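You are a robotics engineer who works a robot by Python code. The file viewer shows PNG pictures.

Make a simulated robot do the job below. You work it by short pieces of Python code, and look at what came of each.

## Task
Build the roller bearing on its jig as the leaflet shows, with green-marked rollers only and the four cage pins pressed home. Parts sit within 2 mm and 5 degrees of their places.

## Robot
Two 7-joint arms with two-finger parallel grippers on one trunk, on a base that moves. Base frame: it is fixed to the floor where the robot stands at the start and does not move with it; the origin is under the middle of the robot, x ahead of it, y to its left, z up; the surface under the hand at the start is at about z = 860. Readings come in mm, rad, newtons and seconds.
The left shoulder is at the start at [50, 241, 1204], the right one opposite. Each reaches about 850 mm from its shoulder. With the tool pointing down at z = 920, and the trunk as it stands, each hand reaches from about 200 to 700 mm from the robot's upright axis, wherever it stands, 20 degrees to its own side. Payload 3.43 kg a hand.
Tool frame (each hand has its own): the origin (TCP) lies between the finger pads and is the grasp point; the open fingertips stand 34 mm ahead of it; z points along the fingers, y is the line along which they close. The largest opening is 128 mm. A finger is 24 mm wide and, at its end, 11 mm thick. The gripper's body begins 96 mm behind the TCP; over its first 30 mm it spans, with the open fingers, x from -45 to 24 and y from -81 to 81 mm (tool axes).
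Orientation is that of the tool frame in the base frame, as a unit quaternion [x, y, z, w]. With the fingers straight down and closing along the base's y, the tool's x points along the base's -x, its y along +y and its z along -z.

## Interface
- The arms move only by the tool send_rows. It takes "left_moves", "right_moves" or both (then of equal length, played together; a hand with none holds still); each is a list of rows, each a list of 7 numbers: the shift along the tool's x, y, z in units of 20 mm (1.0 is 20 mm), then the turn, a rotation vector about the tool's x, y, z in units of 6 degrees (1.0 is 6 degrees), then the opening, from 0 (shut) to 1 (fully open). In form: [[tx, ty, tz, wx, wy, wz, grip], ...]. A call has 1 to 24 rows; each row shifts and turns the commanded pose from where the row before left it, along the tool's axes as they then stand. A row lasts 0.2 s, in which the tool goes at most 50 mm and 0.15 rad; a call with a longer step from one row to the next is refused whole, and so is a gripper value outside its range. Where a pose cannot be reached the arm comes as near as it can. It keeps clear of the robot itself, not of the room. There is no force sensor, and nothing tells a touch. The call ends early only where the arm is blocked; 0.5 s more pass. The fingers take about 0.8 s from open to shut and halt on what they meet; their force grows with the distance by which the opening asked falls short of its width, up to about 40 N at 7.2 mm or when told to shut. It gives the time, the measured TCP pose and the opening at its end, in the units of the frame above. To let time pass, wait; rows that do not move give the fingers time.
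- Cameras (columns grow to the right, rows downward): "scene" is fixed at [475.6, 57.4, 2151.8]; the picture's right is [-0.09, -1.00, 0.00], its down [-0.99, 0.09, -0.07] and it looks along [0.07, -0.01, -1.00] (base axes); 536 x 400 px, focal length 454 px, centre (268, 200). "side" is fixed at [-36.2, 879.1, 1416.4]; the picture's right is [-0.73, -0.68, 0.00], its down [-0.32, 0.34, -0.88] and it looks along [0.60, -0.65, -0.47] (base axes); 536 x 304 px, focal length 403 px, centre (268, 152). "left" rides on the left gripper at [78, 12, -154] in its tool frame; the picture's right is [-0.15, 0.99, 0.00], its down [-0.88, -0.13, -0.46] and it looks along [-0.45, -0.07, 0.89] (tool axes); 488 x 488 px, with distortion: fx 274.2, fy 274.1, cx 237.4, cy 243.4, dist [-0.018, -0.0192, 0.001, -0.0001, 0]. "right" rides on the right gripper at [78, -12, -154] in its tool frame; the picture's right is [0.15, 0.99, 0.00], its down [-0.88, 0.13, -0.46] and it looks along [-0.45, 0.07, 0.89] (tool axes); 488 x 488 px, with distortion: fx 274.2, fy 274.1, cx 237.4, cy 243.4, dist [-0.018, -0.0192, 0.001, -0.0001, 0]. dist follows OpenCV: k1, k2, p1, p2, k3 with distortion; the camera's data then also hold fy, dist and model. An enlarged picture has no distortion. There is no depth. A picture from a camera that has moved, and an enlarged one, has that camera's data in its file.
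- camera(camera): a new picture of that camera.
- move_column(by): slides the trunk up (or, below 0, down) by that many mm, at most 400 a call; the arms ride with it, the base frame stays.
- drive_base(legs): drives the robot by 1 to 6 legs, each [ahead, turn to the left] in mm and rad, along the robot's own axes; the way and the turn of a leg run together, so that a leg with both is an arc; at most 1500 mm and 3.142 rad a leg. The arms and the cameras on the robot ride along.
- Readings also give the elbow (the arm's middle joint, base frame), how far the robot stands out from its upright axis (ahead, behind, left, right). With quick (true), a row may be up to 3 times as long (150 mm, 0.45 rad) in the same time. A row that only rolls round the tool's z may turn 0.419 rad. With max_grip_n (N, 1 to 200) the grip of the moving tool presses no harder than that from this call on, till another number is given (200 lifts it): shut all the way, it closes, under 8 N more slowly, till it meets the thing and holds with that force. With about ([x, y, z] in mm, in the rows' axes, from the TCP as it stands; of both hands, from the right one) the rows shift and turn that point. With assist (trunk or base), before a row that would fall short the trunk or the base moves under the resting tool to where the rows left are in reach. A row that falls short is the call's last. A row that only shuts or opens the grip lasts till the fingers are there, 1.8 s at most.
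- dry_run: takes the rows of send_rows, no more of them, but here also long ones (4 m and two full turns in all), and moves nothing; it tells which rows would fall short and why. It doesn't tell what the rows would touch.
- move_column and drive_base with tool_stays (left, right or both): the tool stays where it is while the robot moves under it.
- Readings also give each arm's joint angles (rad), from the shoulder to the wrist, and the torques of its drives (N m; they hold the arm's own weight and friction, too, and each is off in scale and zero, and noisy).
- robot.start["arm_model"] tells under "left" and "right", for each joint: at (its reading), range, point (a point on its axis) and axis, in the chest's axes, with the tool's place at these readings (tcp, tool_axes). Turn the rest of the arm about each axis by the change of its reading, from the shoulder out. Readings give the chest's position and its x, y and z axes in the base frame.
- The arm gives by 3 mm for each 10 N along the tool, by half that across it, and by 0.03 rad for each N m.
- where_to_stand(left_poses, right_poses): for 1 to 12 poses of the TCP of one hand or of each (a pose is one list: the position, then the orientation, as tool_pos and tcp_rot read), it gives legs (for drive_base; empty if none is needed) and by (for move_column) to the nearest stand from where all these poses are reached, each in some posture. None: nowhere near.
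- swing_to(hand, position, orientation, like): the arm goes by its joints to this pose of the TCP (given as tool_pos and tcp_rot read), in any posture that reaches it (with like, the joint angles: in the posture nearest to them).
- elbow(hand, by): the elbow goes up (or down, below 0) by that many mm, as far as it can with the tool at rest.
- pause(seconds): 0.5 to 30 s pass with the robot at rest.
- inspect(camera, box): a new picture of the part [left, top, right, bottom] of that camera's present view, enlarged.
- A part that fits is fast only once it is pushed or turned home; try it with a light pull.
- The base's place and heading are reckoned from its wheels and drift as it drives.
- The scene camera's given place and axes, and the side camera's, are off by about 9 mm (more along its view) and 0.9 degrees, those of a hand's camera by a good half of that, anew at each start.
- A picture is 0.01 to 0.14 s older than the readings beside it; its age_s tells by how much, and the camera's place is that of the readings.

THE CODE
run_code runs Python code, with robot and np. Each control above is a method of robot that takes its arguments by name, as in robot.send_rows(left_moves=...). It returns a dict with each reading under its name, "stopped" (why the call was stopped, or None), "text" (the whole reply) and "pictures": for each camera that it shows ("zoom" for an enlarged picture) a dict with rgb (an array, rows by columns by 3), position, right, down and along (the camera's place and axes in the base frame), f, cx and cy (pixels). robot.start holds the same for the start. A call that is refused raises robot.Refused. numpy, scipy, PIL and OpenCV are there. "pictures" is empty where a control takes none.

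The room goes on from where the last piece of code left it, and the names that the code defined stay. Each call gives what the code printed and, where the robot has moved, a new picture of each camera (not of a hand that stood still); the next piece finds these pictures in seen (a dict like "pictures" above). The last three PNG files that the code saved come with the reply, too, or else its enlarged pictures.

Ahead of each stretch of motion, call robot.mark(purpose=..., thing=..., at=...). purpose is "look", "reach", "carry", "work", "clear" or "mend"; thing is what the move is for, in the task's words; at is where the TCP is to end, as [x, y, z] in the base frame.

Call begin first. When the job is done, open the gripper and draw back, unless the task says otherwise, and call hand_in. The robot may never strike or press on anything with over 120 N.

Request:
begin()

```text
The code runs in /workdir/runs/start0.
clock: 0.0
left_tool_pos: [371.7, -8.6, 1194.8]
left_tcp_rot: [-0.001, 1.0, 0.001, 0.0]
left_opening: 128.1
left_joint angles: [2.201, 0.188, -1.59, 1.534, 2.189, -1.688, 1.377]
left_joint torques: [9.52, 2.74, 4.99, -4.89, -0.05, -0.13, -0.04]
left_elbow: [298.5, 281.7, 1388.1]
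right_tool_pos: [371.0, -305.6, 1116.7]
right_tcp_rot: [0.0, 1.0, 0.0, 0.0]
right_opening: 127.6
right_joint angles: [-0.257, 2.304, 0.424, 2.016, -0.892, 1.349, -2.519]
right_joint torques: [7.92, 5.24, 4.52, -3.83, -0.11, 0.0, -0.05]
right_elbow: [123.8, -466.0, 1404.4]
trunk travel left (down, up): [-375.0, 26.0]
robot x, y, heading: [0.8, 0.6, 0.0]
stands out: [418.0, 280.0, 333.0, 541.0]
chest position: [0.4, -0.2, 1204.2]
chest axes: [[1.0, 0.0, 0.0], [0.0, 1.0, 0.0], [0.0, 0.0, 1.0]]
at 0 s; pictures: scene, right, left, side
```

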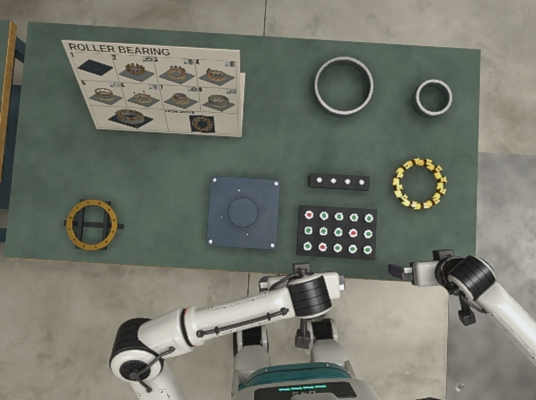

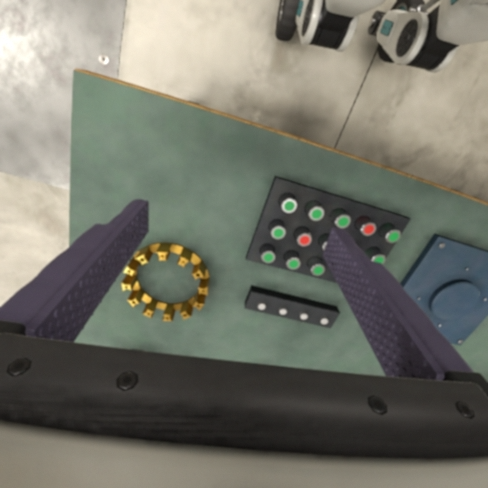

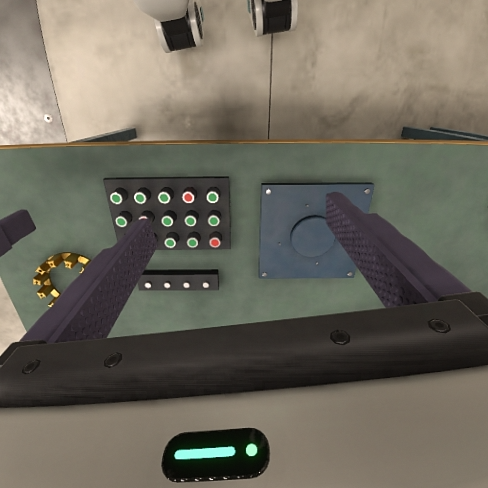

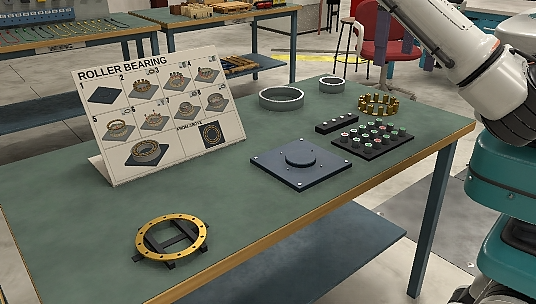

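```python
from PIL import Image
import cv2
def save(p,name):
    Image.fromarray(p['rgb']).save(name)
r=robot.inspect(camera='side',box=[70,40,250,190])
z=r['pictures']['zoom']; print({k:v for k,v in z.items() if k!='rgb'}, z['rgb'].shape)
save(z,'a.png')
r=robot.inspect(camera='scene',box=[55,30,255,145])
z=r['pictures']['zoom']; print({k:v for k,v in z.items() if k!='rgb'}, z['rgb'].shape)
save(z,'b.png')
print(robot.start.keys())
print(robot.start['arm_model'])
```

```text
{'position': array([ -36.2,  879.1, 1416.4]), 'right': array([-0.7349, -0.6782,  0.    ]), 'down': array([-0.3165,  0.343 , -0.8844]), 'along': array([ 0.5998, -0.65  , -0.4667]), 'f': 817.1, 'cx': 486.9, 'cy': 227.0, 'age_s': 0.101} (304, 536, 3)
{'position': array([ 475.6,   57.4, 2151.8]), 'right': array([-0.0917, -0.9958,  0.    ]), 'down': array([-0.9937,  0.0915, -0.0653]), 'along': array([ 0.065 , -0.006 , -0.9979]), 'f': 1217.8, 'cx': 570.8, 'cy': 501.5, 'age_s': 0.086} (400, 536, 3)
dict_keys(['stopped', 'text', 'clock', 'left_tool_pos', 'left_tcp_rot', 'left_opening', 'left_joint angles', 'left_joint torques', 'left_elbow', 'right_tool_pos', 'right_tcp_rot', 'right_opening', 'right_joint angles', 'right_joint torques', 'right_elbow', 'trunk travel left (down, up)', 'robot x, y, heading', 'stands out', 'chest position', 'chest axes', 'pictures', 'arm_model'])
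{'left': {'at': [2.20086, 0.1878, -1.59017, 1.53345, 2.18812, -1.68704, 1.37672], 'range': [[-1.15192, 2.96706], [-0.40143, 2.56563], [-2.56563, 2.56563], [0.03491, 2.51327], [-2.86234, 2.86234], [-2.00713, 2.00713], [-3.00197, 3.00197]], 'point': [[50.0, 176.7, 0.0], [50.0, 241.1, 0.0], [123.8, 258.5, 53.8], [299.3, 279.4, 181.3], [333.5, 190.3, 204.0], [372.6, -8.5, 227.6], [372.6, -8.5, 172.6]], 'axis': [[0.0, -1.0, 0.0], [-0.5893, 0.0, 0.8079], [-0.7937, -0.1867, -0.5789], [0.5862, 0.019, -0.8099], [-0.1917, 0.9746, -0.1159], [-0.9812, -0.193, 0.0], [0.0, 0.0, 1.0]], 'slides': [False, False, False, False, False, False, False], 'tcp': [372.6, -8.5, -8.4], 'tool_axes': [[-1.0, -0.0001, 0.0], [-0.0001, 1.0, 0.0], [0.0, 0.0, -1.0]]}, 'right': {'at': [-0.25569, 2.30401, 0.42481, 2.01603, -0.89186, 1.34931, -2.51868], 'range': [[-1.15192, 2.96706], [-0.40143, 2.56563], [-2.56563, 2.56563], [0.03491, 2.51327], [-2.86234, 2.86234], [-2.00713, 2.00713], [-3.00197, 3.00197]], 'point': [[50.0, -176.8, 0.0], [50.0, -241.2, 0.0], [65.7, -310.3, 60.2], [121.7, -466.0, 202.0], [209.1, -422.4, 193.2], [370.8, -306.4, 148.5], [370.8, -306.4, 93.5]], 'axis': [[0.0, -1.0, 0.0], [-0.9675, 0.0, 0.253], [0.1693, -0.7431, 0.6474], [-0.2275, 0.6097, 0.7593], [0.7926, 0.5689, -0.2194], [-0.5831, 0.8124, -0.0001], [0.0003, 0.0001, -1.0]], 'slides': [False, False, False, False, False, False, False], 'tcp': [370.8, -306.3, -87.5], 'tool_axes': [[-1.0, 0.0003, -0.0003], [0.0003, 1.0, 0.0001], [0.0003, 0.0001, -1.0]]}}
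at 0 s; pictures: a.png, b.png
```

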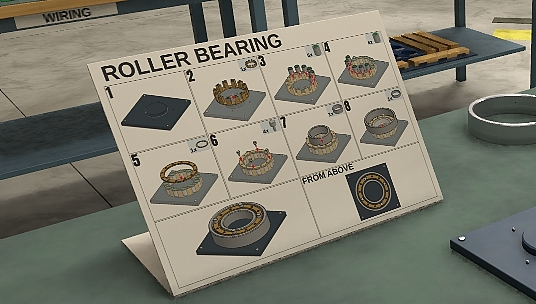

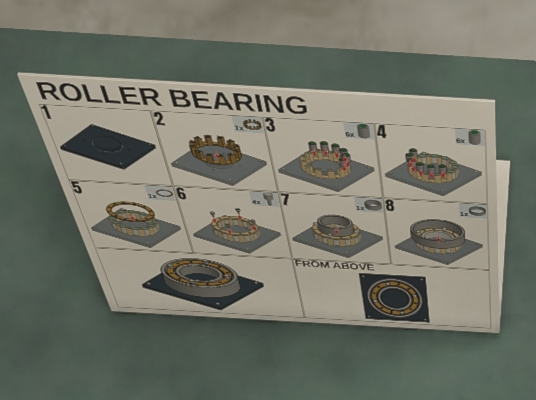

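```python
def zoom(cam,box,name=None,scale=None):
    r=robot.inspect(camera=cam,box=list(box))
    z=r['pictures']['zoom']
    if name:
        im=Image.fromarray(z['rgb'])
        if scale: im=im.resize((int(im.width*scale),int(im.height*scale)),Image.LANCZOS)
        im.save(name)
    return z
def montage(zs,ncol,name,scale=1):
    ims=[z['rgb'] if isinstance(z,dict) else z for z in zs]
    h=max(i.shape[0] for i in ims); w=max(i.shape[1] for i in ims)
    nr=(len(ims)+ncol-1)//ncol
    M=np.zeros((nr*h,ncol*w,3),np.uint8)
    for k,i in enumerate(ims):
        M[(k//ncol)*h:(k//ncol)*h+i.shape[0],(k%ncol)*w:(k%ncol)*w+i.shape[1]]=i
    im=Image.fromarray(M)
    if scale!=1: im=im.resize((int(im.width*scale),int(im.height*scale)),Image.LANCZOS)
    im.save(name)
zs=[zoom('side',b) for b in [(80,65,160,110),(140,50,220,95),(90,100,170,145),(150,85,230,130)]]
montage(zs,2,'a.png',1.4)
zs=[zoom('scene',b) for b in [(70,50,160,115),(155,55,245,120),(90,85,170,145),(165,85,245,145)]]
montage(zs,2,'b.png',1.3)
zs=[zoom('side',b) for b in [(105,130,185,175),(170,112,250,157)]]
montage(zs,2,'c.png',1.4)
```

```text
at 0 s; pictures: a.png, b.png, c.png
```

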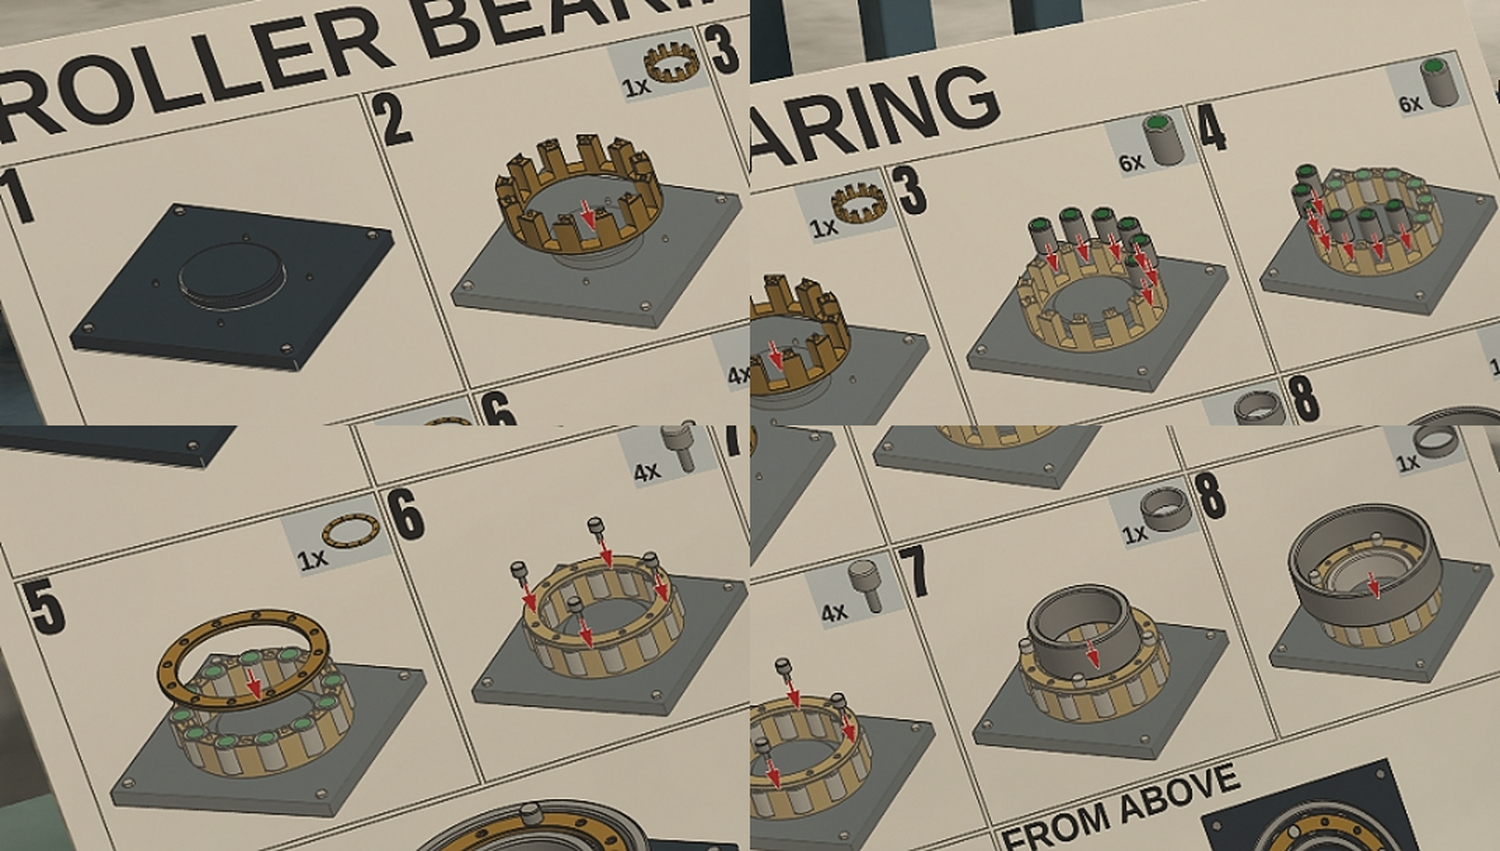

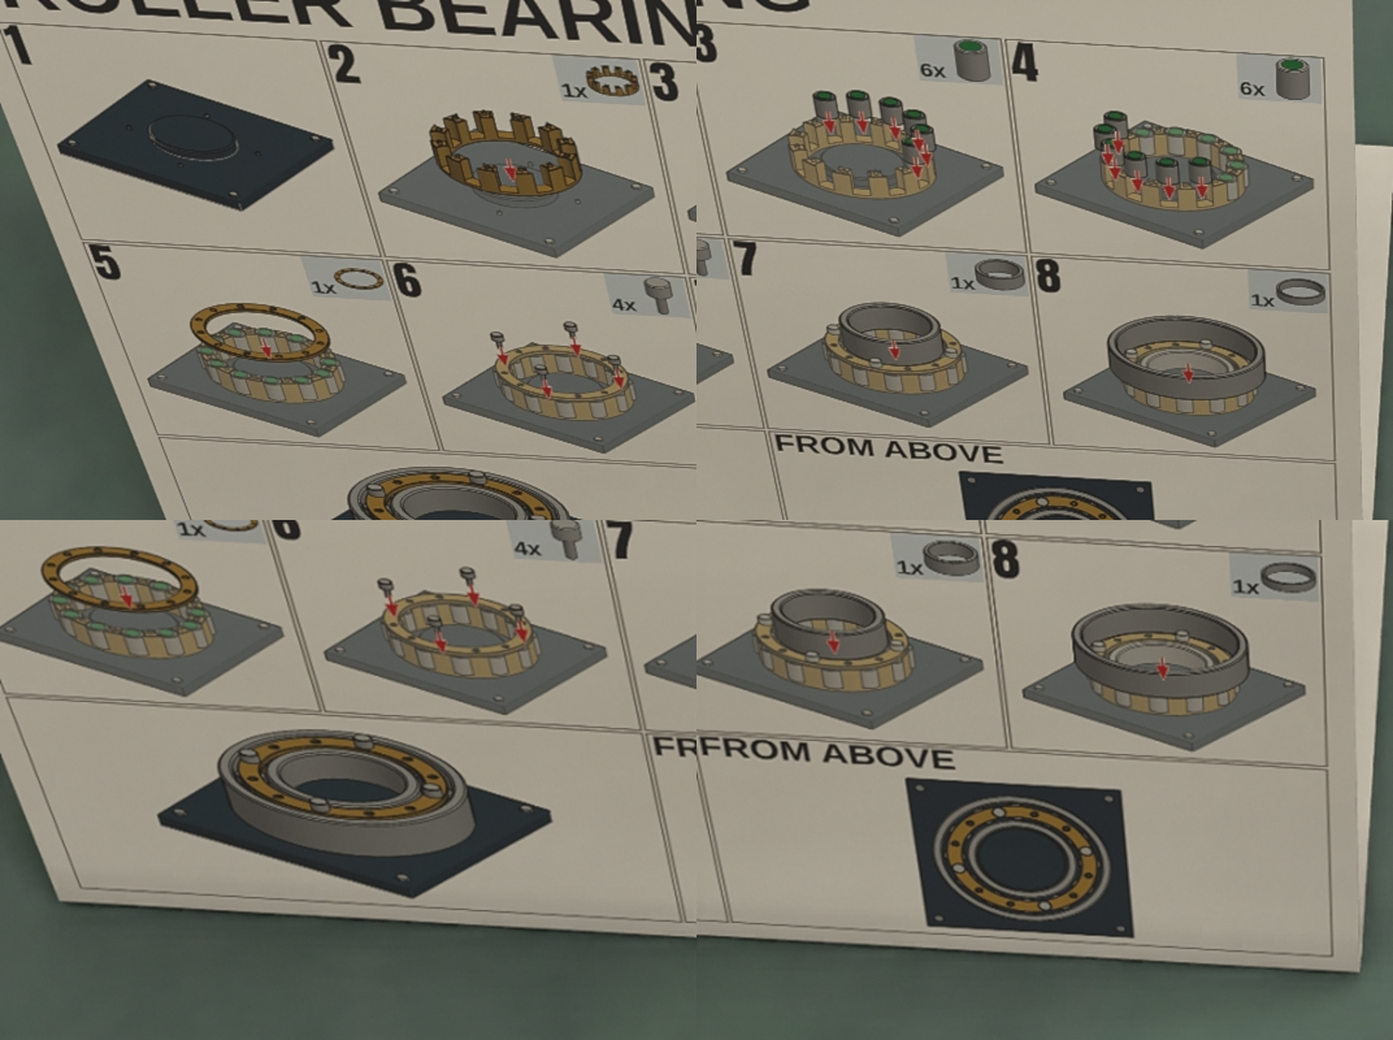

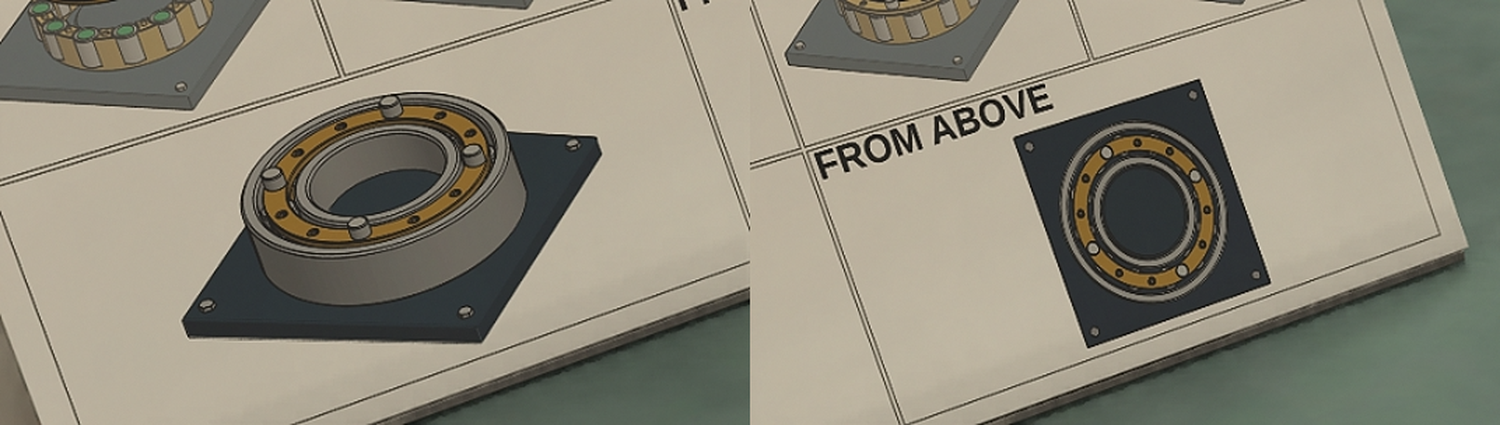

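```python
Z={}
boxes={'jig':(200,170,290,255),'cage':(380,150,460,215),'tray':(292,198,382,265),'pins':(300,160,380,205),'cover':(55,192,135,257),'outer':(300,50,390,122),'inner':(400,70,470,125)}
for k,b in boxes.items(): Z['s_'+k]=zoom('scene',b)
montage([Z['s_jig'],Z['s_cage'],Z['s_tray'],Z['s_pins']],2,'a.png',1.4)
montage([Z['s_cover'],Z['s_outer'],Z['s_inner']],2,'b.png',1.4)
sb={'jig':(245,135,355,195),'cage':(345,85,410,122),'tray':(328,115,418,165),'pins':(308,108,368,140),'cover':(125,208,220,272),'rings':(252,70,352,118)}
for k,b in sb.items(): Z['d_'+k]=zoom('side',b)
montage([Z['d_'+k] for k in sb],2,'c.png',1.4)
```

```text
at 0 s; pictures: a.png, b.png, c.png
```

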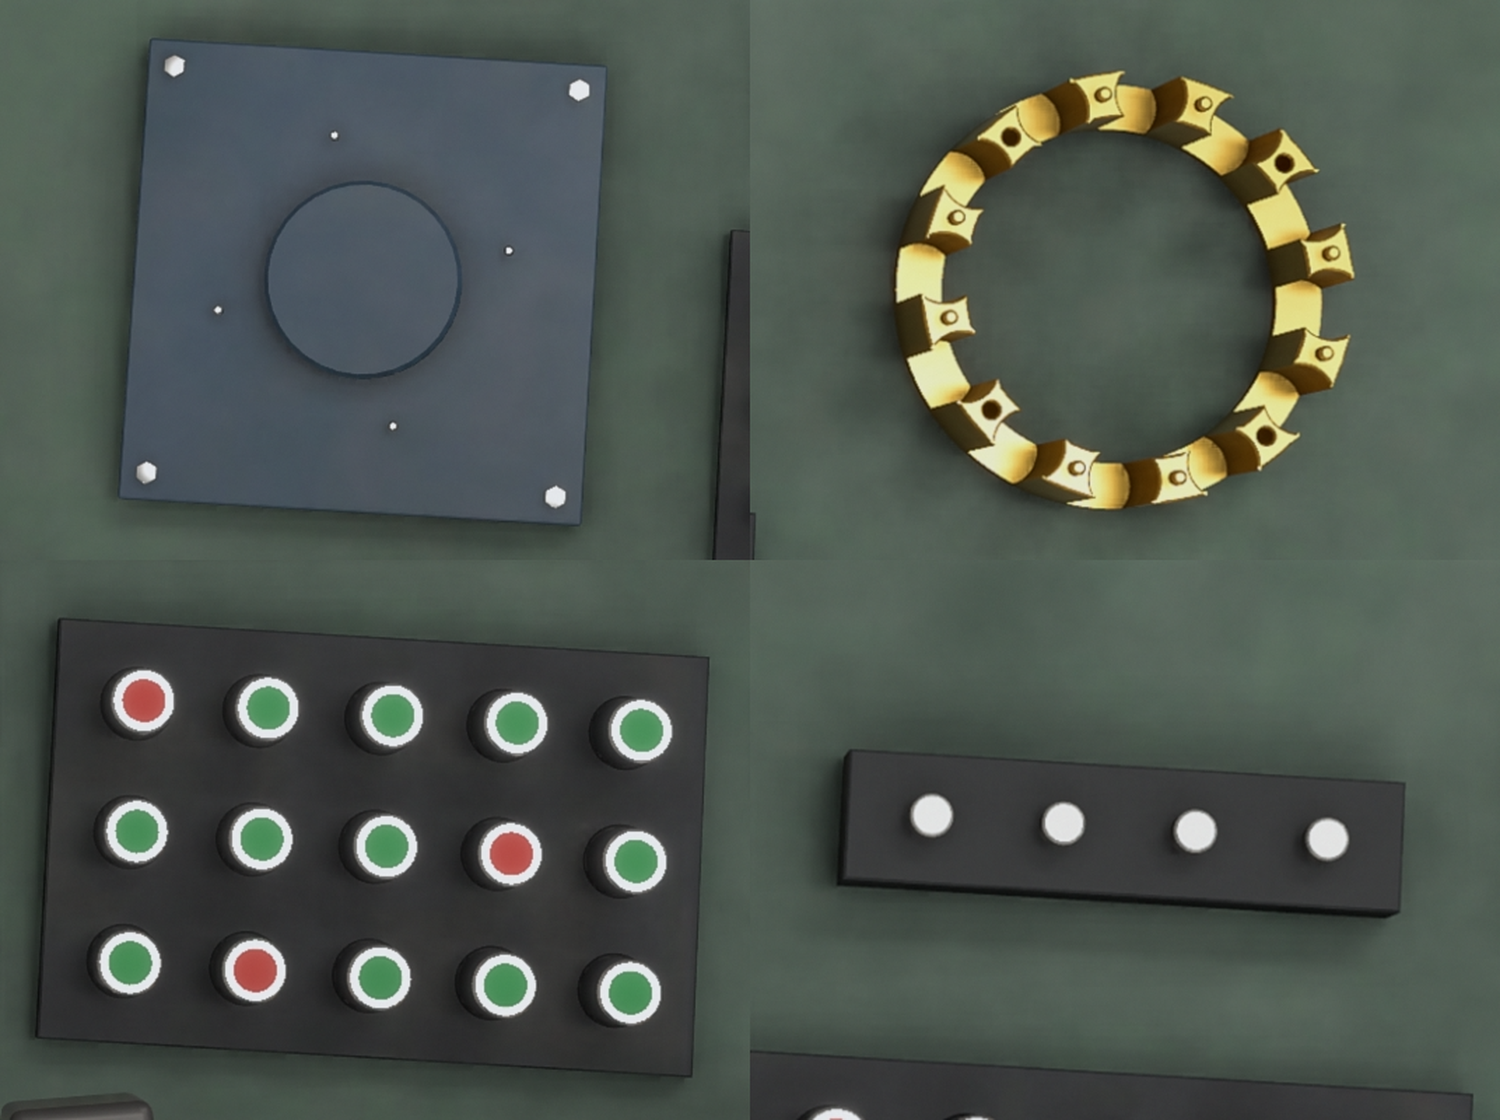

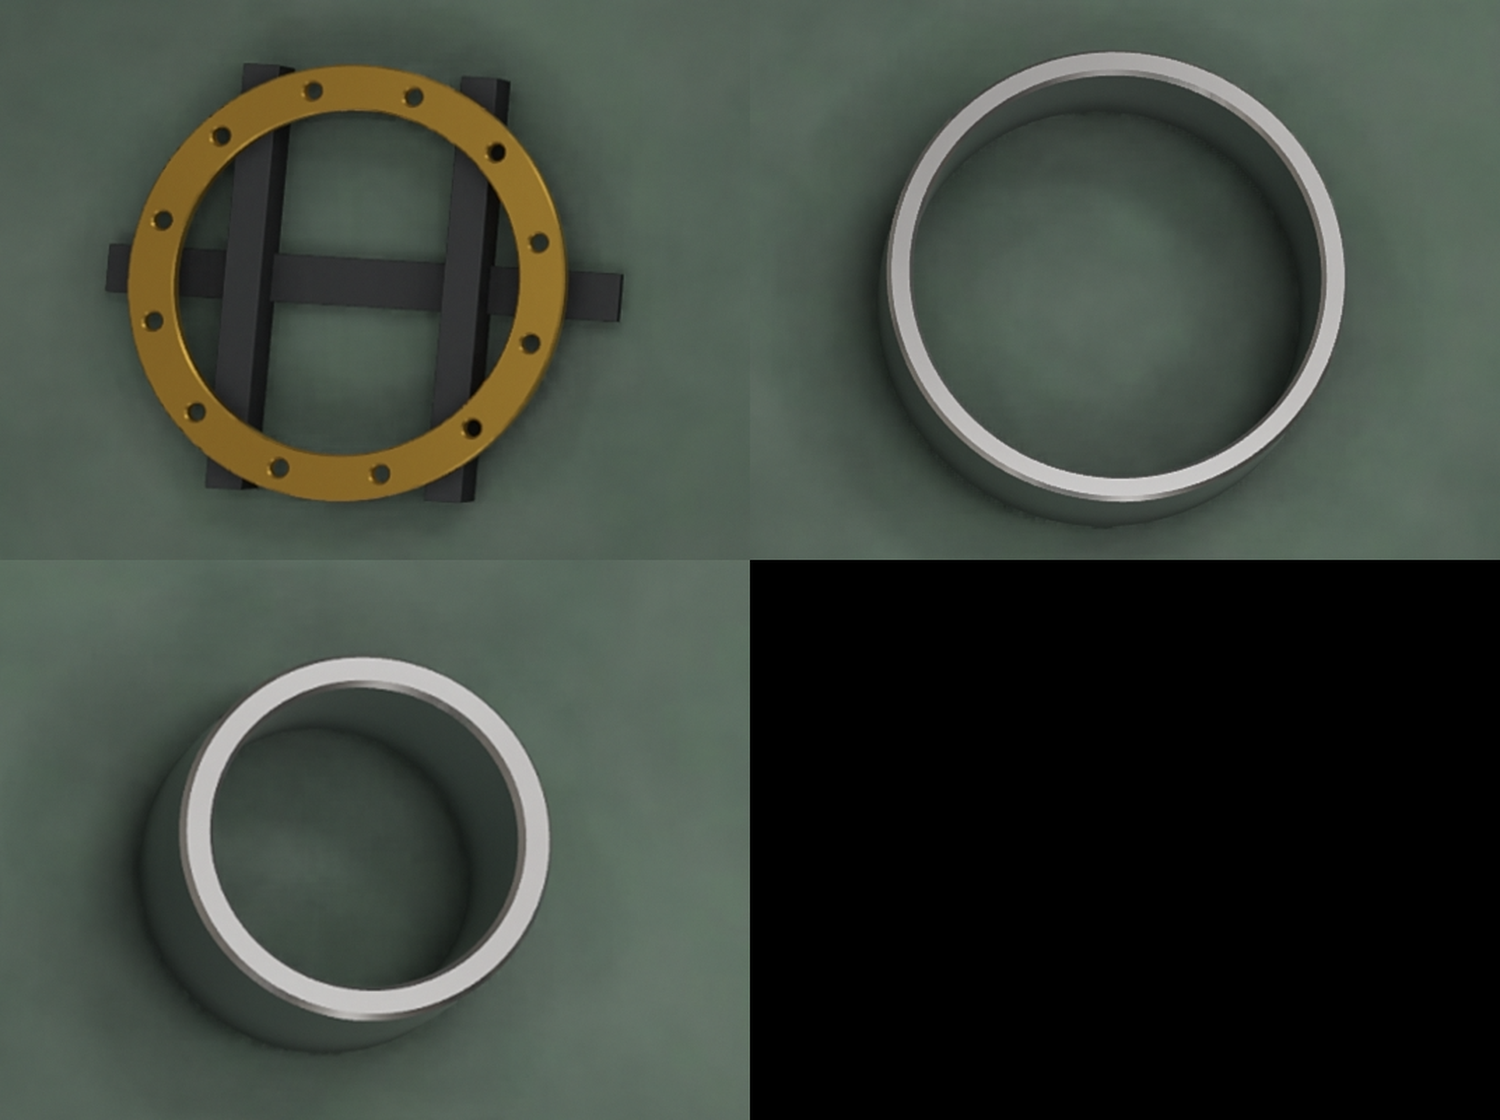

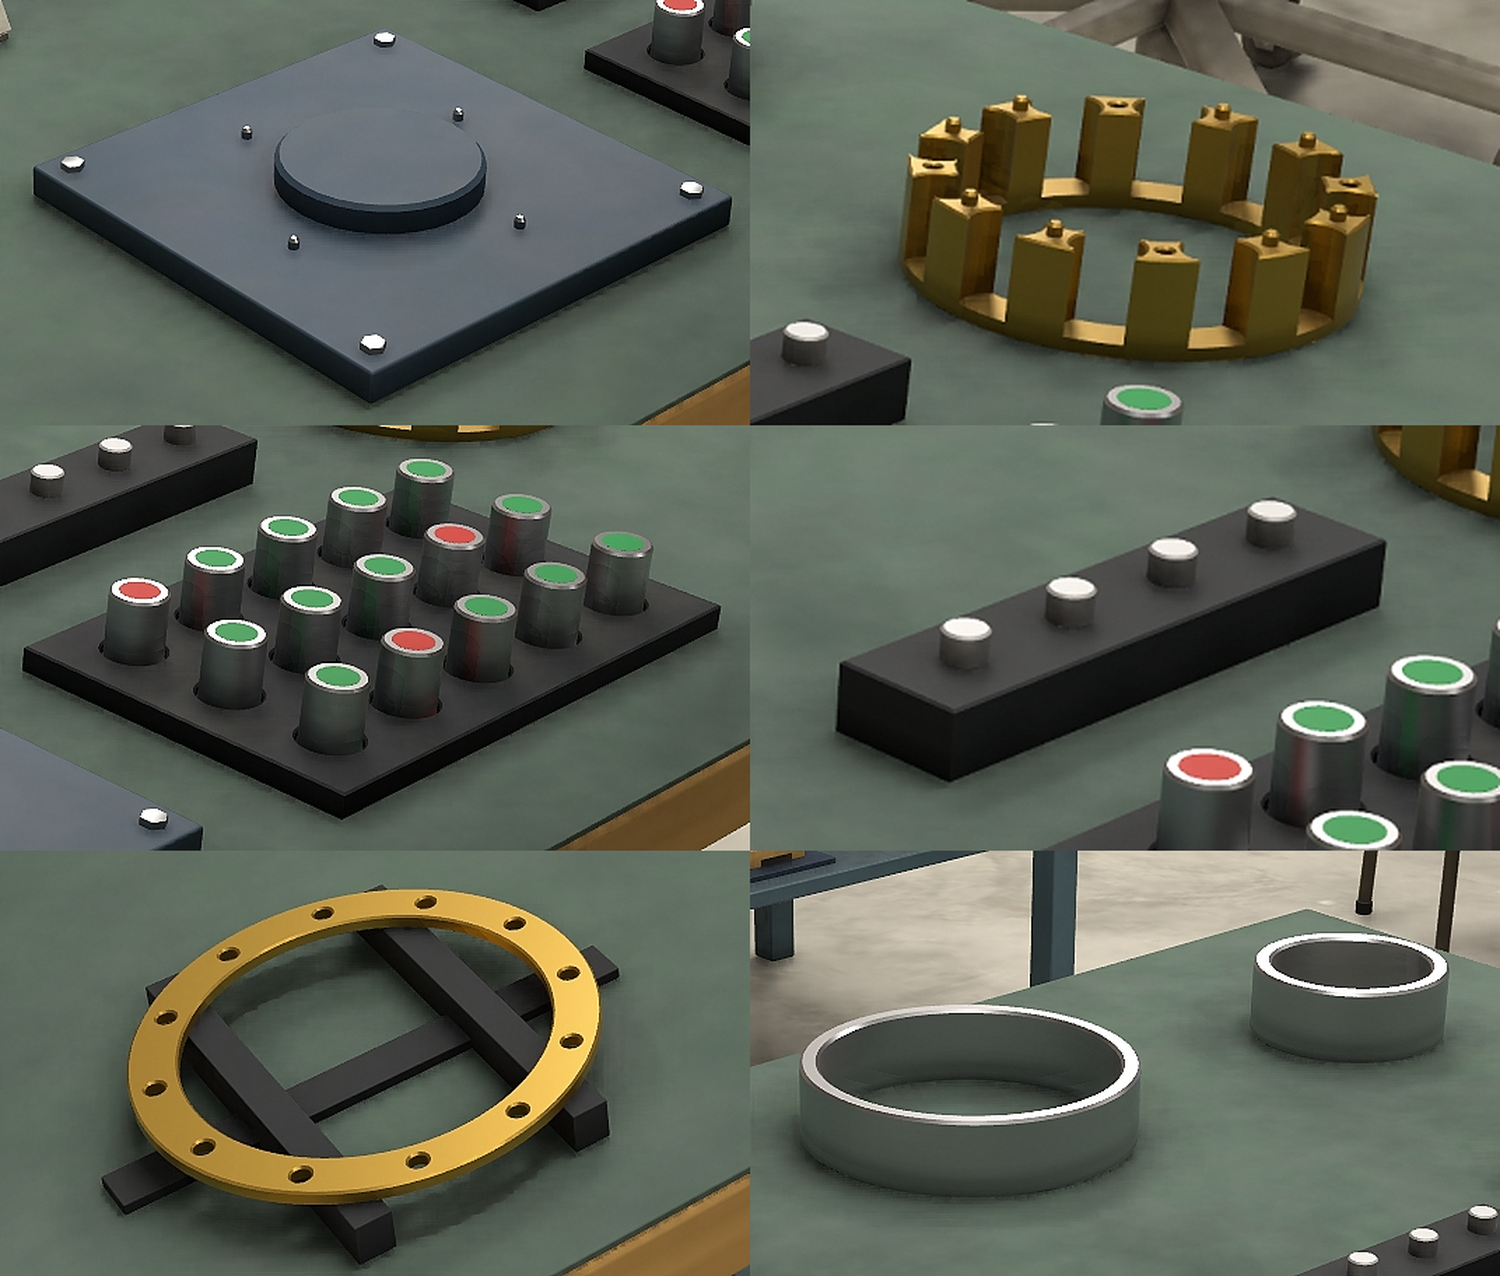

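```python
for k,b in {'tray':(100,160,240,300),'jig':(250,165,385,300),'cage':(10,230,110,330),'fl':(100,180,200,280),'fr':(300,170,400,270),'base':(130,0,330,200)}.items(): Z['l_'+k]=zoom('left',b)
for k,b in {'tray':(240,160,420,340),'jig':(388,230,488,350),'cage':(110,225,225,340),'fl':(80,185,170,275),'fr':(310,215,400,305),'base':(260,0,488,228)}.items(): Z['r_'+k]=zoom('right',b)
montage([Z['l_'+k] for k in ['tray','jig','cage','fl','fr','base']],3,'a.png',1)
montage([Z['r_'+k] for k in ['tray','jig','cage','fl','fr','base']],3,'b.png',1)
Z['d_rob']=zoom('side',(300,100,536,304),'c.png',2)
for k in ['l_tray','r_tray']: print({a:v for a,v in Z[k].items() if a!='rgb'})
print({a:v for a,v in robot.start['pictures']['left'].items() if a!='rgb'})
r=robot.camera(camera='left'); print(r['text']); print(r.keys())
print(robot.start['left_tool_pos'],robot.start['left_tcp_rot'])
```

```text
{'position': array([ 294.8,    2.9, 1349.4]), 'right': array([ 1.459e-01,  9.893e-01, -6.000e-04]), 'down': array([ 0.8801, -0.1294,  0.4567]), 'along': array([ 0.4517, -0.0672, -0.8896]), 'f': 947.3, 'cx': 478.9, 'cy': 291.3, 'age_s': 0.116}
{'position': array([ 294.6, -318.1, 1270.7]), 'right': array([-0.1461,  0.9893, -0.    ]), 'down': array([0.8805, 0.1301, 0.4558]), 'along': array([ 0.4509,  0.0666, -0.8901]), 'f': 730.6, 'cx': -7.0, 'cy': 226.5, 'age_s': 0.111}
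{'position': array([ 294.8,    2.9, 1349.4]), 'right': array([ 1.459e-01,  9.893e-01, -6.000e-04]), 'down': array([ 0.8801, -0.1294,  0.4567]), 'along': array([ 0.4517, -0.0672, -0.8896]), 'f': 274.2, 'cx': 237.4, 'cy': 243.4, 'fy': 274.1, 'dist': array([-0.018 , -0.0192,  0.001 , -0.0001,  0.    ]), 'model': 'radial', 'age_s': 0.116}
taken
dict_keys(['stopped', 'text', 'taken', 'pictures'])
[371.7, -8.6, 1194.8] [-0.001, 1.0, 0.001, 0.0]
at 0 s; pictures: a.png, b.png, c.png
```

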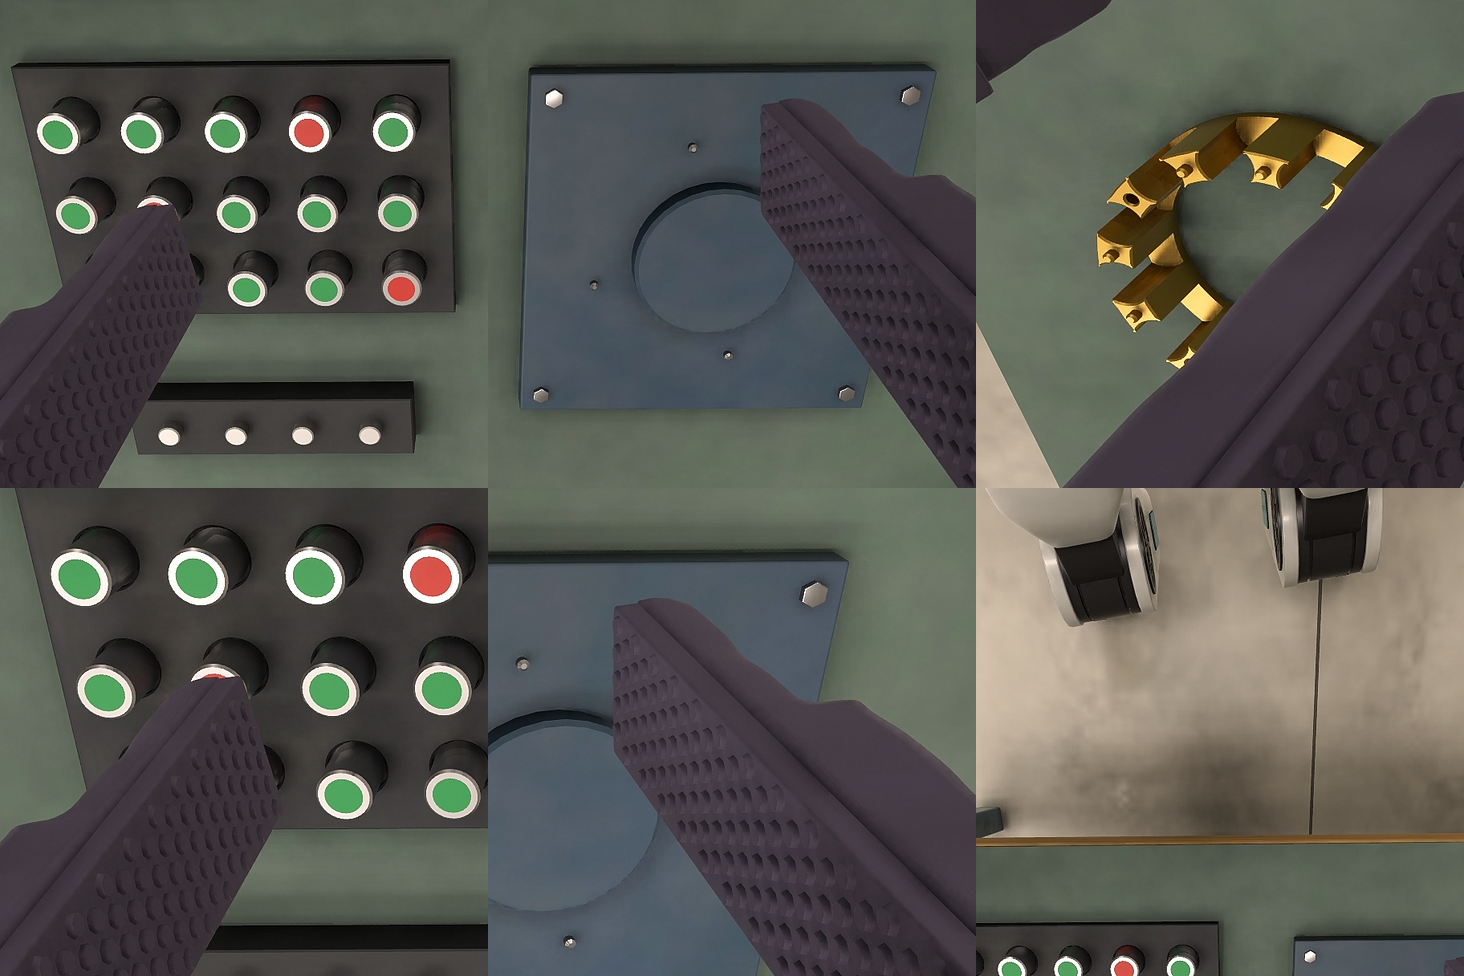

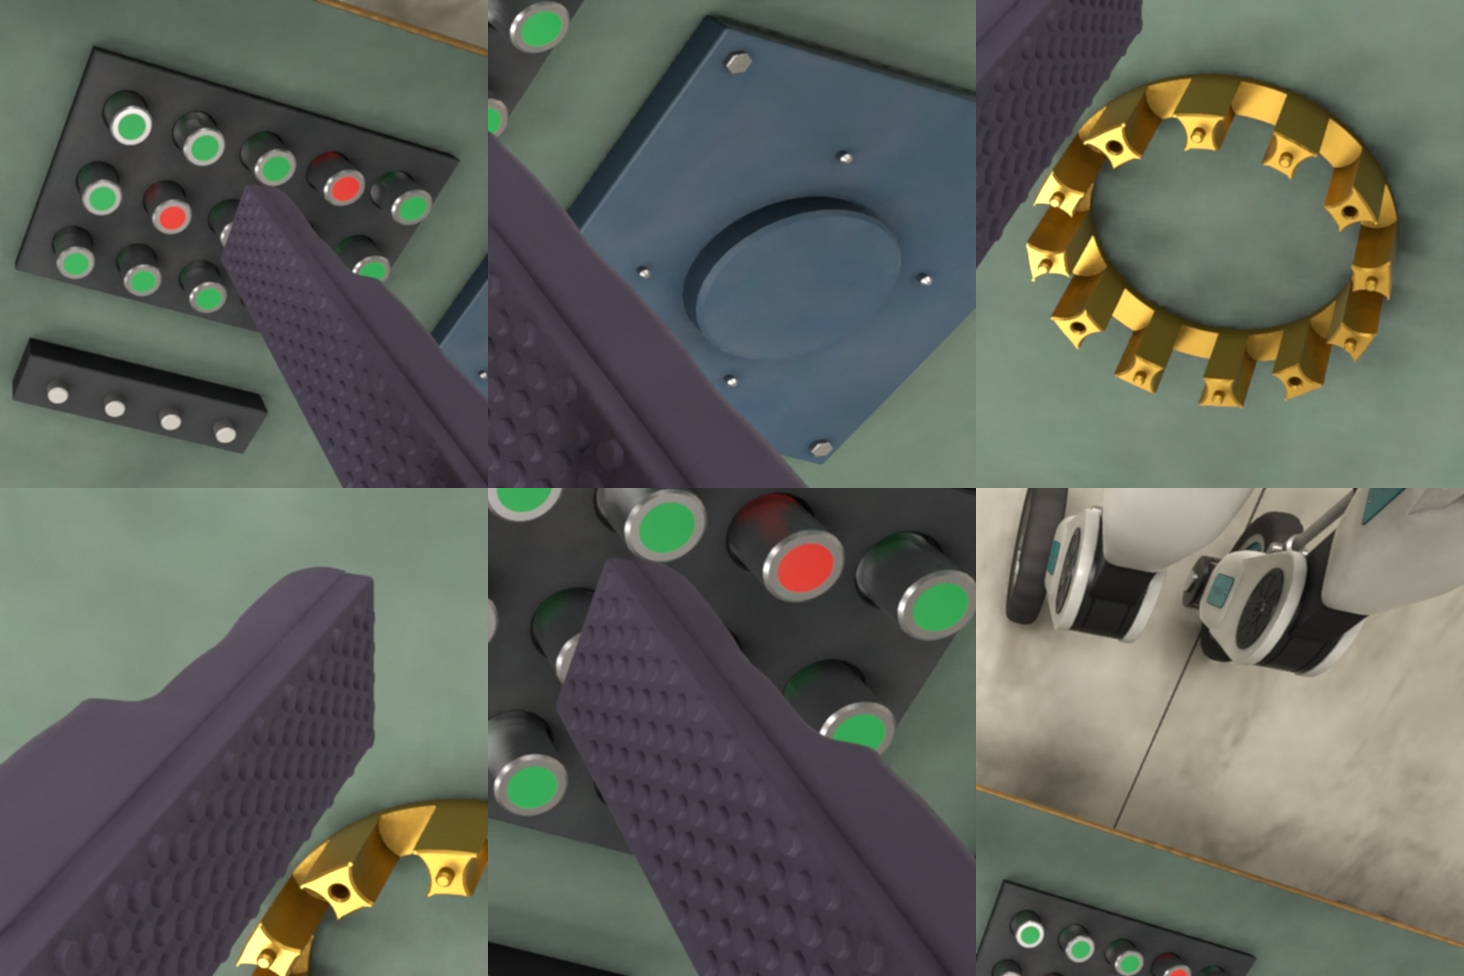

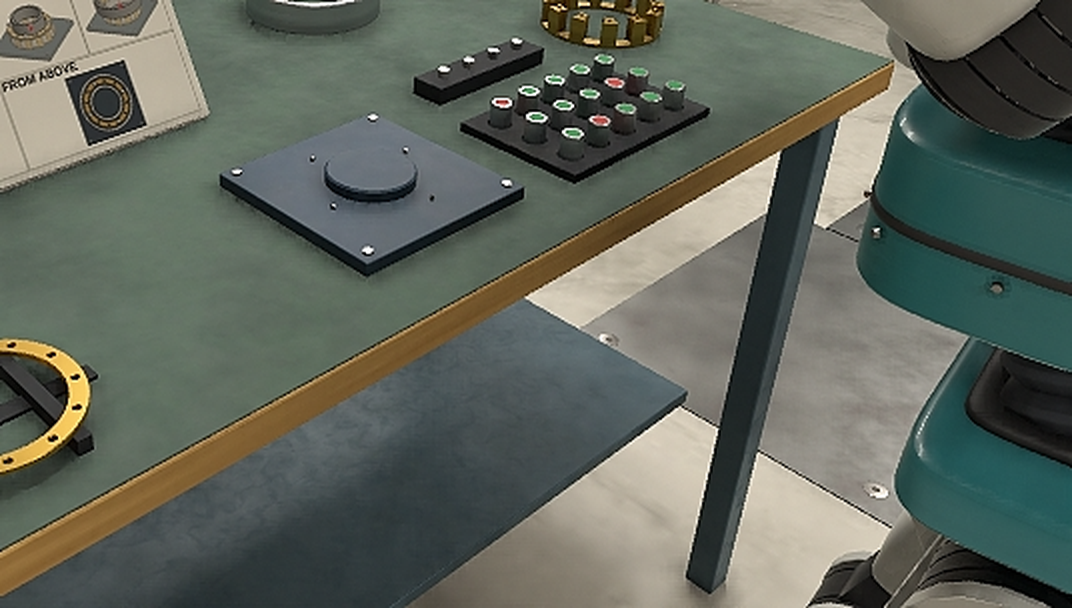

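```python
from scipy.spatial.transform import Rotation as Rot
from scipy.optimize import least_squares
np.set_printoptions(precision=2,suppress=True,linewidth=160)
def camR(z):
    M=np.array([z['right'],z['down'],z['along']]).T
    u,s,vt=np.linalg.svd(M); return u@vt
CAL={c:np.zeros(6) for c in ['scene','side','left','right']}
def campose(z,d):
    R=camR(z); return np.array(z['position'])+R@d[:3], R@Rot.from_rotvec(d[3:]).as_matrix()
def proj(z,P,d=None):
    if d is None: d=CAL[z['cam']]
    C,R=campose(z,d); q=(np.atleast_2d(P)-C)@R
    return np.c_[z['f']*q[:,0]/q[:,2]+z['cx'], z['f']*q[:,1]/q[:,2]+z['cy']]
def ray(z,uv,d=None):
    if d is None: d=CAL[z['cam']]
    C,R=campose(z,d); uv=np.atleast_2d(uv).astype(float)
    v=np.c_[(uv[:,0]-z['cx'])/z['f'],(uv[:,1]-z['cy'])/z['f'],np.ones(len(uv))]@R.T
    return C,v
def onz(z,uv,h,d=None):
    C,v=ray(z,uv,d); return C+v*((h-C[2])/v[:,2])[:,None]
def tri(obs):
    A=np.zeros((3,3));b=np.zeros(3)
    for z,uv in obs:
        C,v=ray(z,uv); v=v[0]/np.linalg.norm(v[0]); M=np.eye(3)-np.outer(v,v); A+=M;b+=M@C
    return np.linalg.solve(A,b)
for k in Z: Z[k]['cam']={'s':'scene','d':'side','l':'left','r':'right'}[k[0]]
def zoom(cam,box,name=None,scale=None):
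    r=robot.inspect(camera=cam,box=[float(b) for b in box])
    z=r['pictures']['zoom']; z['cam']=cam
    if name:
        im=Image.fromarray(z['rgb'])
        if scale: im=im.resize((int(im.width*scale),int(im.height*scale)),Image.LANCZOS)
        im.save(name)
    return z
def discs(z,minA=40):
    im=z['rgb'].astype(float); R,G,B=im[...,0],im[...,1],im[...,2]
    out=[]
    for col,m in (('g',(G>1.5*R)&(G>1.25*B)&(G>100)),('r',(R>1.8*G)&(R>1.8*B)&(R>140))):
        n,lab,st,cen=cv2.connectedComponentsWithStats(m.astype(np.uint8))
        for i in range(1,n):
            if st[i,4]<minA: continue
            x,y,w,h=st[i,:4]
            if x==0 or y==0 or x+w>=m.shape[1] or y+h>=m.shape[0]: continue
            ys,xs=np.nonzero(lab==i); cov=np.cov(xs,ys); ea=4*np.pi*np.sqrt(np.linalg.det(cov))
            out.append((col,cen[i]+0.5,st[i,4],st[i,4]/ea))
    return out
for k in ['s_tray','d_tray','l_tray','r_tray']:
    print(k)
    for c,uv,A,q in discs(Z[k]): print(' ',c,uv,A,round(q,3),onz(Z[k],uv,895)[0])
```

```text
s_tray
  g [191.88 105.81] 632 0.998 [ 499.94 -100.97  895.  ]
  g [280.8  111.17] 639 0.998 [ 493.68 -141.83  895.  ]
  g [369.76 116.51] 639 0.998 [ 487.43 -182.7   895.  ]
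  g [458.6  121.83] 646 0.998 [ 481.19 -223.51  895.  ]
  g [ 98.02 193.92] 649 0.998 [463.31 -53.59 895.  ]
  g [187.23 199.29] 648 0.998 [457.05 -94.5  895.  ]
  g [276.41 204.56] 655 0.998 [ 450.83 -135.4   895.  ]
  g [454.58 215.31] 655 0.998 [ 438.33 -217.06  895.  ]
  g [ 93.12 287.78] 670 0.998 [420.42 -47.11 895.  ]
  g [271.87 298.58] 672 0.998 [ 407.9 -128.9  895. ]
  g [361.34 303.83] 677 0.998 [ 401.71 -169.83  895.  ]
  g [450.59 309.19] 677 0.998 [ 395.47 -210.64  895.  ]
  r [102.97 100.49] 632 0.998 [506.18 -60.1  895.  ]
  r [365.56 210.  ] 650 0.998 [ 444.55 -176.26  895.  ]
  r [182.45 293.31] 666 0.998 [414.1  -87.98 895.  ]
d_tray
  g [304.37  31.11] 218 0.997 [ 520.5  -259.35  895.  ]
  g [256.2   51.61] 235 0.996 [ 525.64 -216.67  895.  ]
  g [373.18  56.82] 243 0.994 [ 476.05 -253.03  895.  ]
  g [206.12  72.9 ] 245 0.994 [ 530.81 -174.    895.  ]
  g [445.35  83.59] 265 0.994 [ 431.71 -246.94  895.  ]
  g [154.04  94.99] 261 0.997 [ 536.   -131.36  895.  ]
  g [275.27 100.64] 265 0.995 [ 486.36 -167.73  895.  ]
  g [397.3  106.15] 275 0.997 [ 436.98 -204.17  895.  ]
  g [223.21 123.82] 282 0.997 [ 491.6 -125.1  895. ]
  g [347.56 129.64] 292 0.997 [ 442.13 -161.48  895.  ]
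  g [169.1  147.76] 299 0.997 [496.92 -82.7  895.  ]
  g [241.7  179.31] 327 0.997 [452.63 -76.4  895.  ]
  r [325.18  78.34] 250 0.996 [ 481.18 -210.34  895.  ]
  r [100. 118.] 270 0.998 [541.13 -88.74 895.  ]
  r [295.62 153.78] 302 0.997 [ 447.52 -119.09  895.  ]
l_tray
  g [393.16 132.26] 627 0.998 [431.54 -60.58 895.  ]
  g [ 57.55 134.87] 626 0.998 [ 408.56 -225.93  895.  ]
  g [141.26 134.3 ] 625 0.998 [ 414.34 -184.66  895.  ]
  g [225.12 133.64] 622 0.998 [ 420.08 -143.32  895.  ]
  g [397.48 214.02] 555 0.998 [474.93 -66.55 895.  ]
  g [ 75.71 216.25] 551 0.998 [ 451.87 -231.78  895.  ]
  g [236.32 215.26] 548 0.998 [ 463.45 -149.27  895.  ]
  g [316.79 214.52] 548 0.998 [ 469.12 -107.93  895.  ]
  g [246.62 290.2 ] 487 0.998 [ 506.66 -155.18  895.  ]
  g [323.99 289.61] 485 0.998 [ 512.38 -113.84  895.  ]
  r [309.06 133.06] 635 0.998 [ 425.86 -101.99  895.  ]
  r [401.39 289.2 ] 508 0.998 [518.21 -72.53 895.  ]
r_tray
  g [131.94 126.92] 507 0.998 [ 414.19 -224.59  895.  ]
  g [205.17 148.19] 518 0.998 [ 420.28 -182.08  895.  ]
  g [276.33 168.84] 516 0.998 [ 426.35 -139.61  895.  ]
  g [102.61 198.76] 458 0.998 [ 458.37 -231.12  895.  ]
  g [413.28 208.64] 495 0.998 [438.56 -54.43 895.  ]
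  g [ 76.03 264.03] 410 0.998 [ 502.48 -237.6   895.  ]
  g [373.63 270.84] 327 0.967 [481.15 -61.13 895.  ]
  g [143.22 281.65] 408 0.998 [ 508.57 -195.24  895.  ]
  g [208.79 298.8 ] 402 0.998 [ 514.64 -152.85  895.  ]
  r [345.71 188.98] 512 0.998 [432.44 -97.04 895.  ]
  r [172.72 218.13] 465 0.998 [ 464.5  -188.66  895.  ]
at 0 s; pictures: none, as the robot has not moved
```

```python
def blob(z,uv,rad,bright=True,frac=0.5,chan=None):
    im=z['rgb'].astype(float); g=im.min(2) if chan is None else im[...,chan]
    if not bright: g=255-im.max(2)
    u,v=int(uv[0]),int(uv[1]); x0,y0=max(u-rad,0),max(v-rad,0)
    s=cv2.GaussianBlur(g,(0,0),0.6)[y0:v+rad+1,x0:u+rad+1]
    bg=np.median(np.r_[s[0],s[-1],s[:,0],s[:,-1]]); pk=np.percentile(s,97)
    m=s>bg+frac*(pk-bg)
    n,lab,st,cen=cv2.connectedComponentsWithStats(m.astype(np.uint8))
    i=1+np.argmin([np.hypot(*(cen[j]-[u-x0,v-y0]))-0.3*np.sqrt(st[j,4]) for j in range(1,n)])
    return cen[i]+[x0,y0]+0.5, st[i,4]
OBS=[]  # (z, name, uv, sigma_px)
def rolgrid(i,j): # i row from near(0) to far(2); j col from left(0) to right(4)
    return np.array([420.4,-47.1,895])+i*np.array([42.9,-6.5,0])+j*np.array([-6.25,-40.9,0])
offs={'s_tray':[0,0],'d_tray':[34,-32],'l_tray':[11,-13],'r_tray':[18,-9]}
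RED=set()
for k in offs:
    for c,uv,A,q in discs(Z[k]):
        if q<0.99: continue
        p=onz(Z[k],uv,895)[0][:2]-offs[k]
        ij=min([(i,j) for i in range(3) for j in range(5)],key=lambda t:np.linalg.norm(rolgrid(*t)[:2]-p))
        OBS.append((Z[k],'rol%d%d'%ij,uv,0.3))
        if c=='r': RED.add(ij)
print(RED)
def add(k,name,uv,rad=None,bright=True,sig=0.7,frac=0.5):
    if rad: 
        uv2,A=blob(Z[k],uv,rad,bright,frac); 
        if np.hypot(*(uv2-uv))>3: print('far',k,name,uv,uv2,A)
        uv=uv2
    OBS.append((Z[k],name,np.array(uv,float),sig))
# pins 0 (left) .. 3 (right)
for n,uv in enumerate([(932,815),(1063,823),(1196,831),(1328,839)]): add('s_pins','pin%d'%n,(np.array(uv)/1.4-[536,400]),25,sig=.4)
for n,uv in enumerate([(966,629),(1071,588),(1173,548),(1272,510)]): add('d_pins','pin%d'%n,(np.array(uv)/1.4-[536,304]),26,sig=.7,frac=.7)
for n,uv in enumerate([(370,435),(303,436),(236,436),(169,437)]): add('l_tray','pin%d'%n,uv,16,sig=.5,frac=.7)
for n,uv in enumerate([(226,435),(171,422),(115,409),(58,395)]): add('r_tray','pin%d'%n,uv,16,sig=.5,frac=.7)
# bolts: FL, FR, NL, NR ; dowels F,R,N,L
for n,uv in dict(bFL=(174,66),bFR=(579,90),bNL=(146,472),bNR=(555,497)).items(): add('s_jig',n,np.array(uv)/1.4,13,frac=.35)
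for n,uv in dict(dF=(334,135),dR=(509,251),dN=(393,426),dL=(218,310)).items(): add('s_jig',n,np.array(uv)/1.4,5)
for n,uv in dict(bFL=(73,162),bFR=(385,38),bNL=(373,342),bNR=(692,188)).items(): add('d_jig',n,np.array(uv)/1.4,13,sig=1)
for n,uv in dict(bNR=(554,98),bNL=(910,96),bFR=(540,396),bFL=(846,394)).items(): add('l_jig',n,np.array(uv)-[488,0],14,frac=.3,sig=1)
for n,uv in dict(dN=(693.5,148.5),dR=(594,286),dF=(728,355.5)).items(): add('l_jig',n,np.array(uv)-[488,0],sig=1)
for n,uv in dict(bNR=(739,63),bFR=(822,449)).items(): pass
for n,uv in dict(dN=(847,158),dR=(645,273),dF=(733,381.5),dL=(927,281)).items(): add('r_jig',n,np.array(uv)-[488,0],sig=1.5)
add('r_jig','bNR',(739-488,63),18,frac=.3,sig=1.5); add('r_jig','bFL',(822-488,449),15,frac=.3,sig=1.5)
for n,uv in dict(dF=(247,128),dR=(458,110),dN=(520,217),dL=(294,238)).items(): add('d_jig',n,np.array(uv)/1.4,sig=1.5)
# cage holes: FL, FR, NR, NL
for n,uv in dict(cFL=(1011,137),cFR=(1284,162),cNR=(1266,436),cNL=(992,410)).items(): add('s_cage',n,np.array(uv)/1.4-[536,0],11,bright=False)
for n,uv in dict(cFL=(934,165),cFR=(1121,103),cNR=(1349,183),cNL=(1166,250)).items(): add('d_cage',n,np.array(uv)/1.4-[536,0],sig=1.2)
for n,uv in dict(cNR=(1115,148),cNL=(1350,211.5),cFL=(1296.5,381.5),cFR=(1078,327.5)).items(): add('r_cage',n,np.array(uv)-[976,0],sig=1.2)
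add('l_cage','cNR',(1130.5-976,199.5),sig=1.2)
# cover holes
cs=[(313,90),(413,96),(497,152),(539,242),(530,343),(473,428),(380,473),(279,467),(196,411),(153,320),(163,220),(221,135)]
cd=[(229,953),(323,912),(426,902),(514,923),(568,973),(571,1041),(518,1109),(418,1160),(301,1173),(203,1147),(155,1088),(166,1017)]
for n,uv in enumerate(cs): add('s_cover','v%d'%n,np.array(uv)/1.4,sig=1)
for n,uv in enumerate(cd): 
    p=onz(Z['d_cover'],np.array(uv)/1.4-[0,608],880)[0]; print(n,p,onz(Z['s_cover'],np.array(cs[n])/1.4,880)[0])
```

```text
{(0, 1), (1, 3), (2, 0)}
0 [616.26 541.91 880.  ] [597.93 553.57 880.  ]
1 [612.33 508.89 880.  ] [593.   521.29 880.  ]
2 [591.92 482.7  880.  ] [572.29 495.33 880.  ]
3 [561.56 470.06 880.  ] [541.86 483.77 880.  ]
4 [528.27 474.58 880.  ] [509.5  488.95 880.  ]
5 [501.58 495.03 880.  ] [483.81 509.23 880.  ]
6 [488.86 525.37 880.  ] [472.1  540.17 880.  ]
7 [492.68 558.66 880.  ] [477.02 572.57 880.  ]
8 [512.97 584.74 880.  ] [497.5  598.14 880.  ]
9 [543.18 597.82 880.  ] [528.13 610.14 880.  ]
10 [576.24 593.31 880.  ] [560.18 604.86 880.  ]
11 [602.97 573.04 880.  ] [586.04 584.32 880.  ]
at 0 s; pictures: none, as the robot has not moved
```

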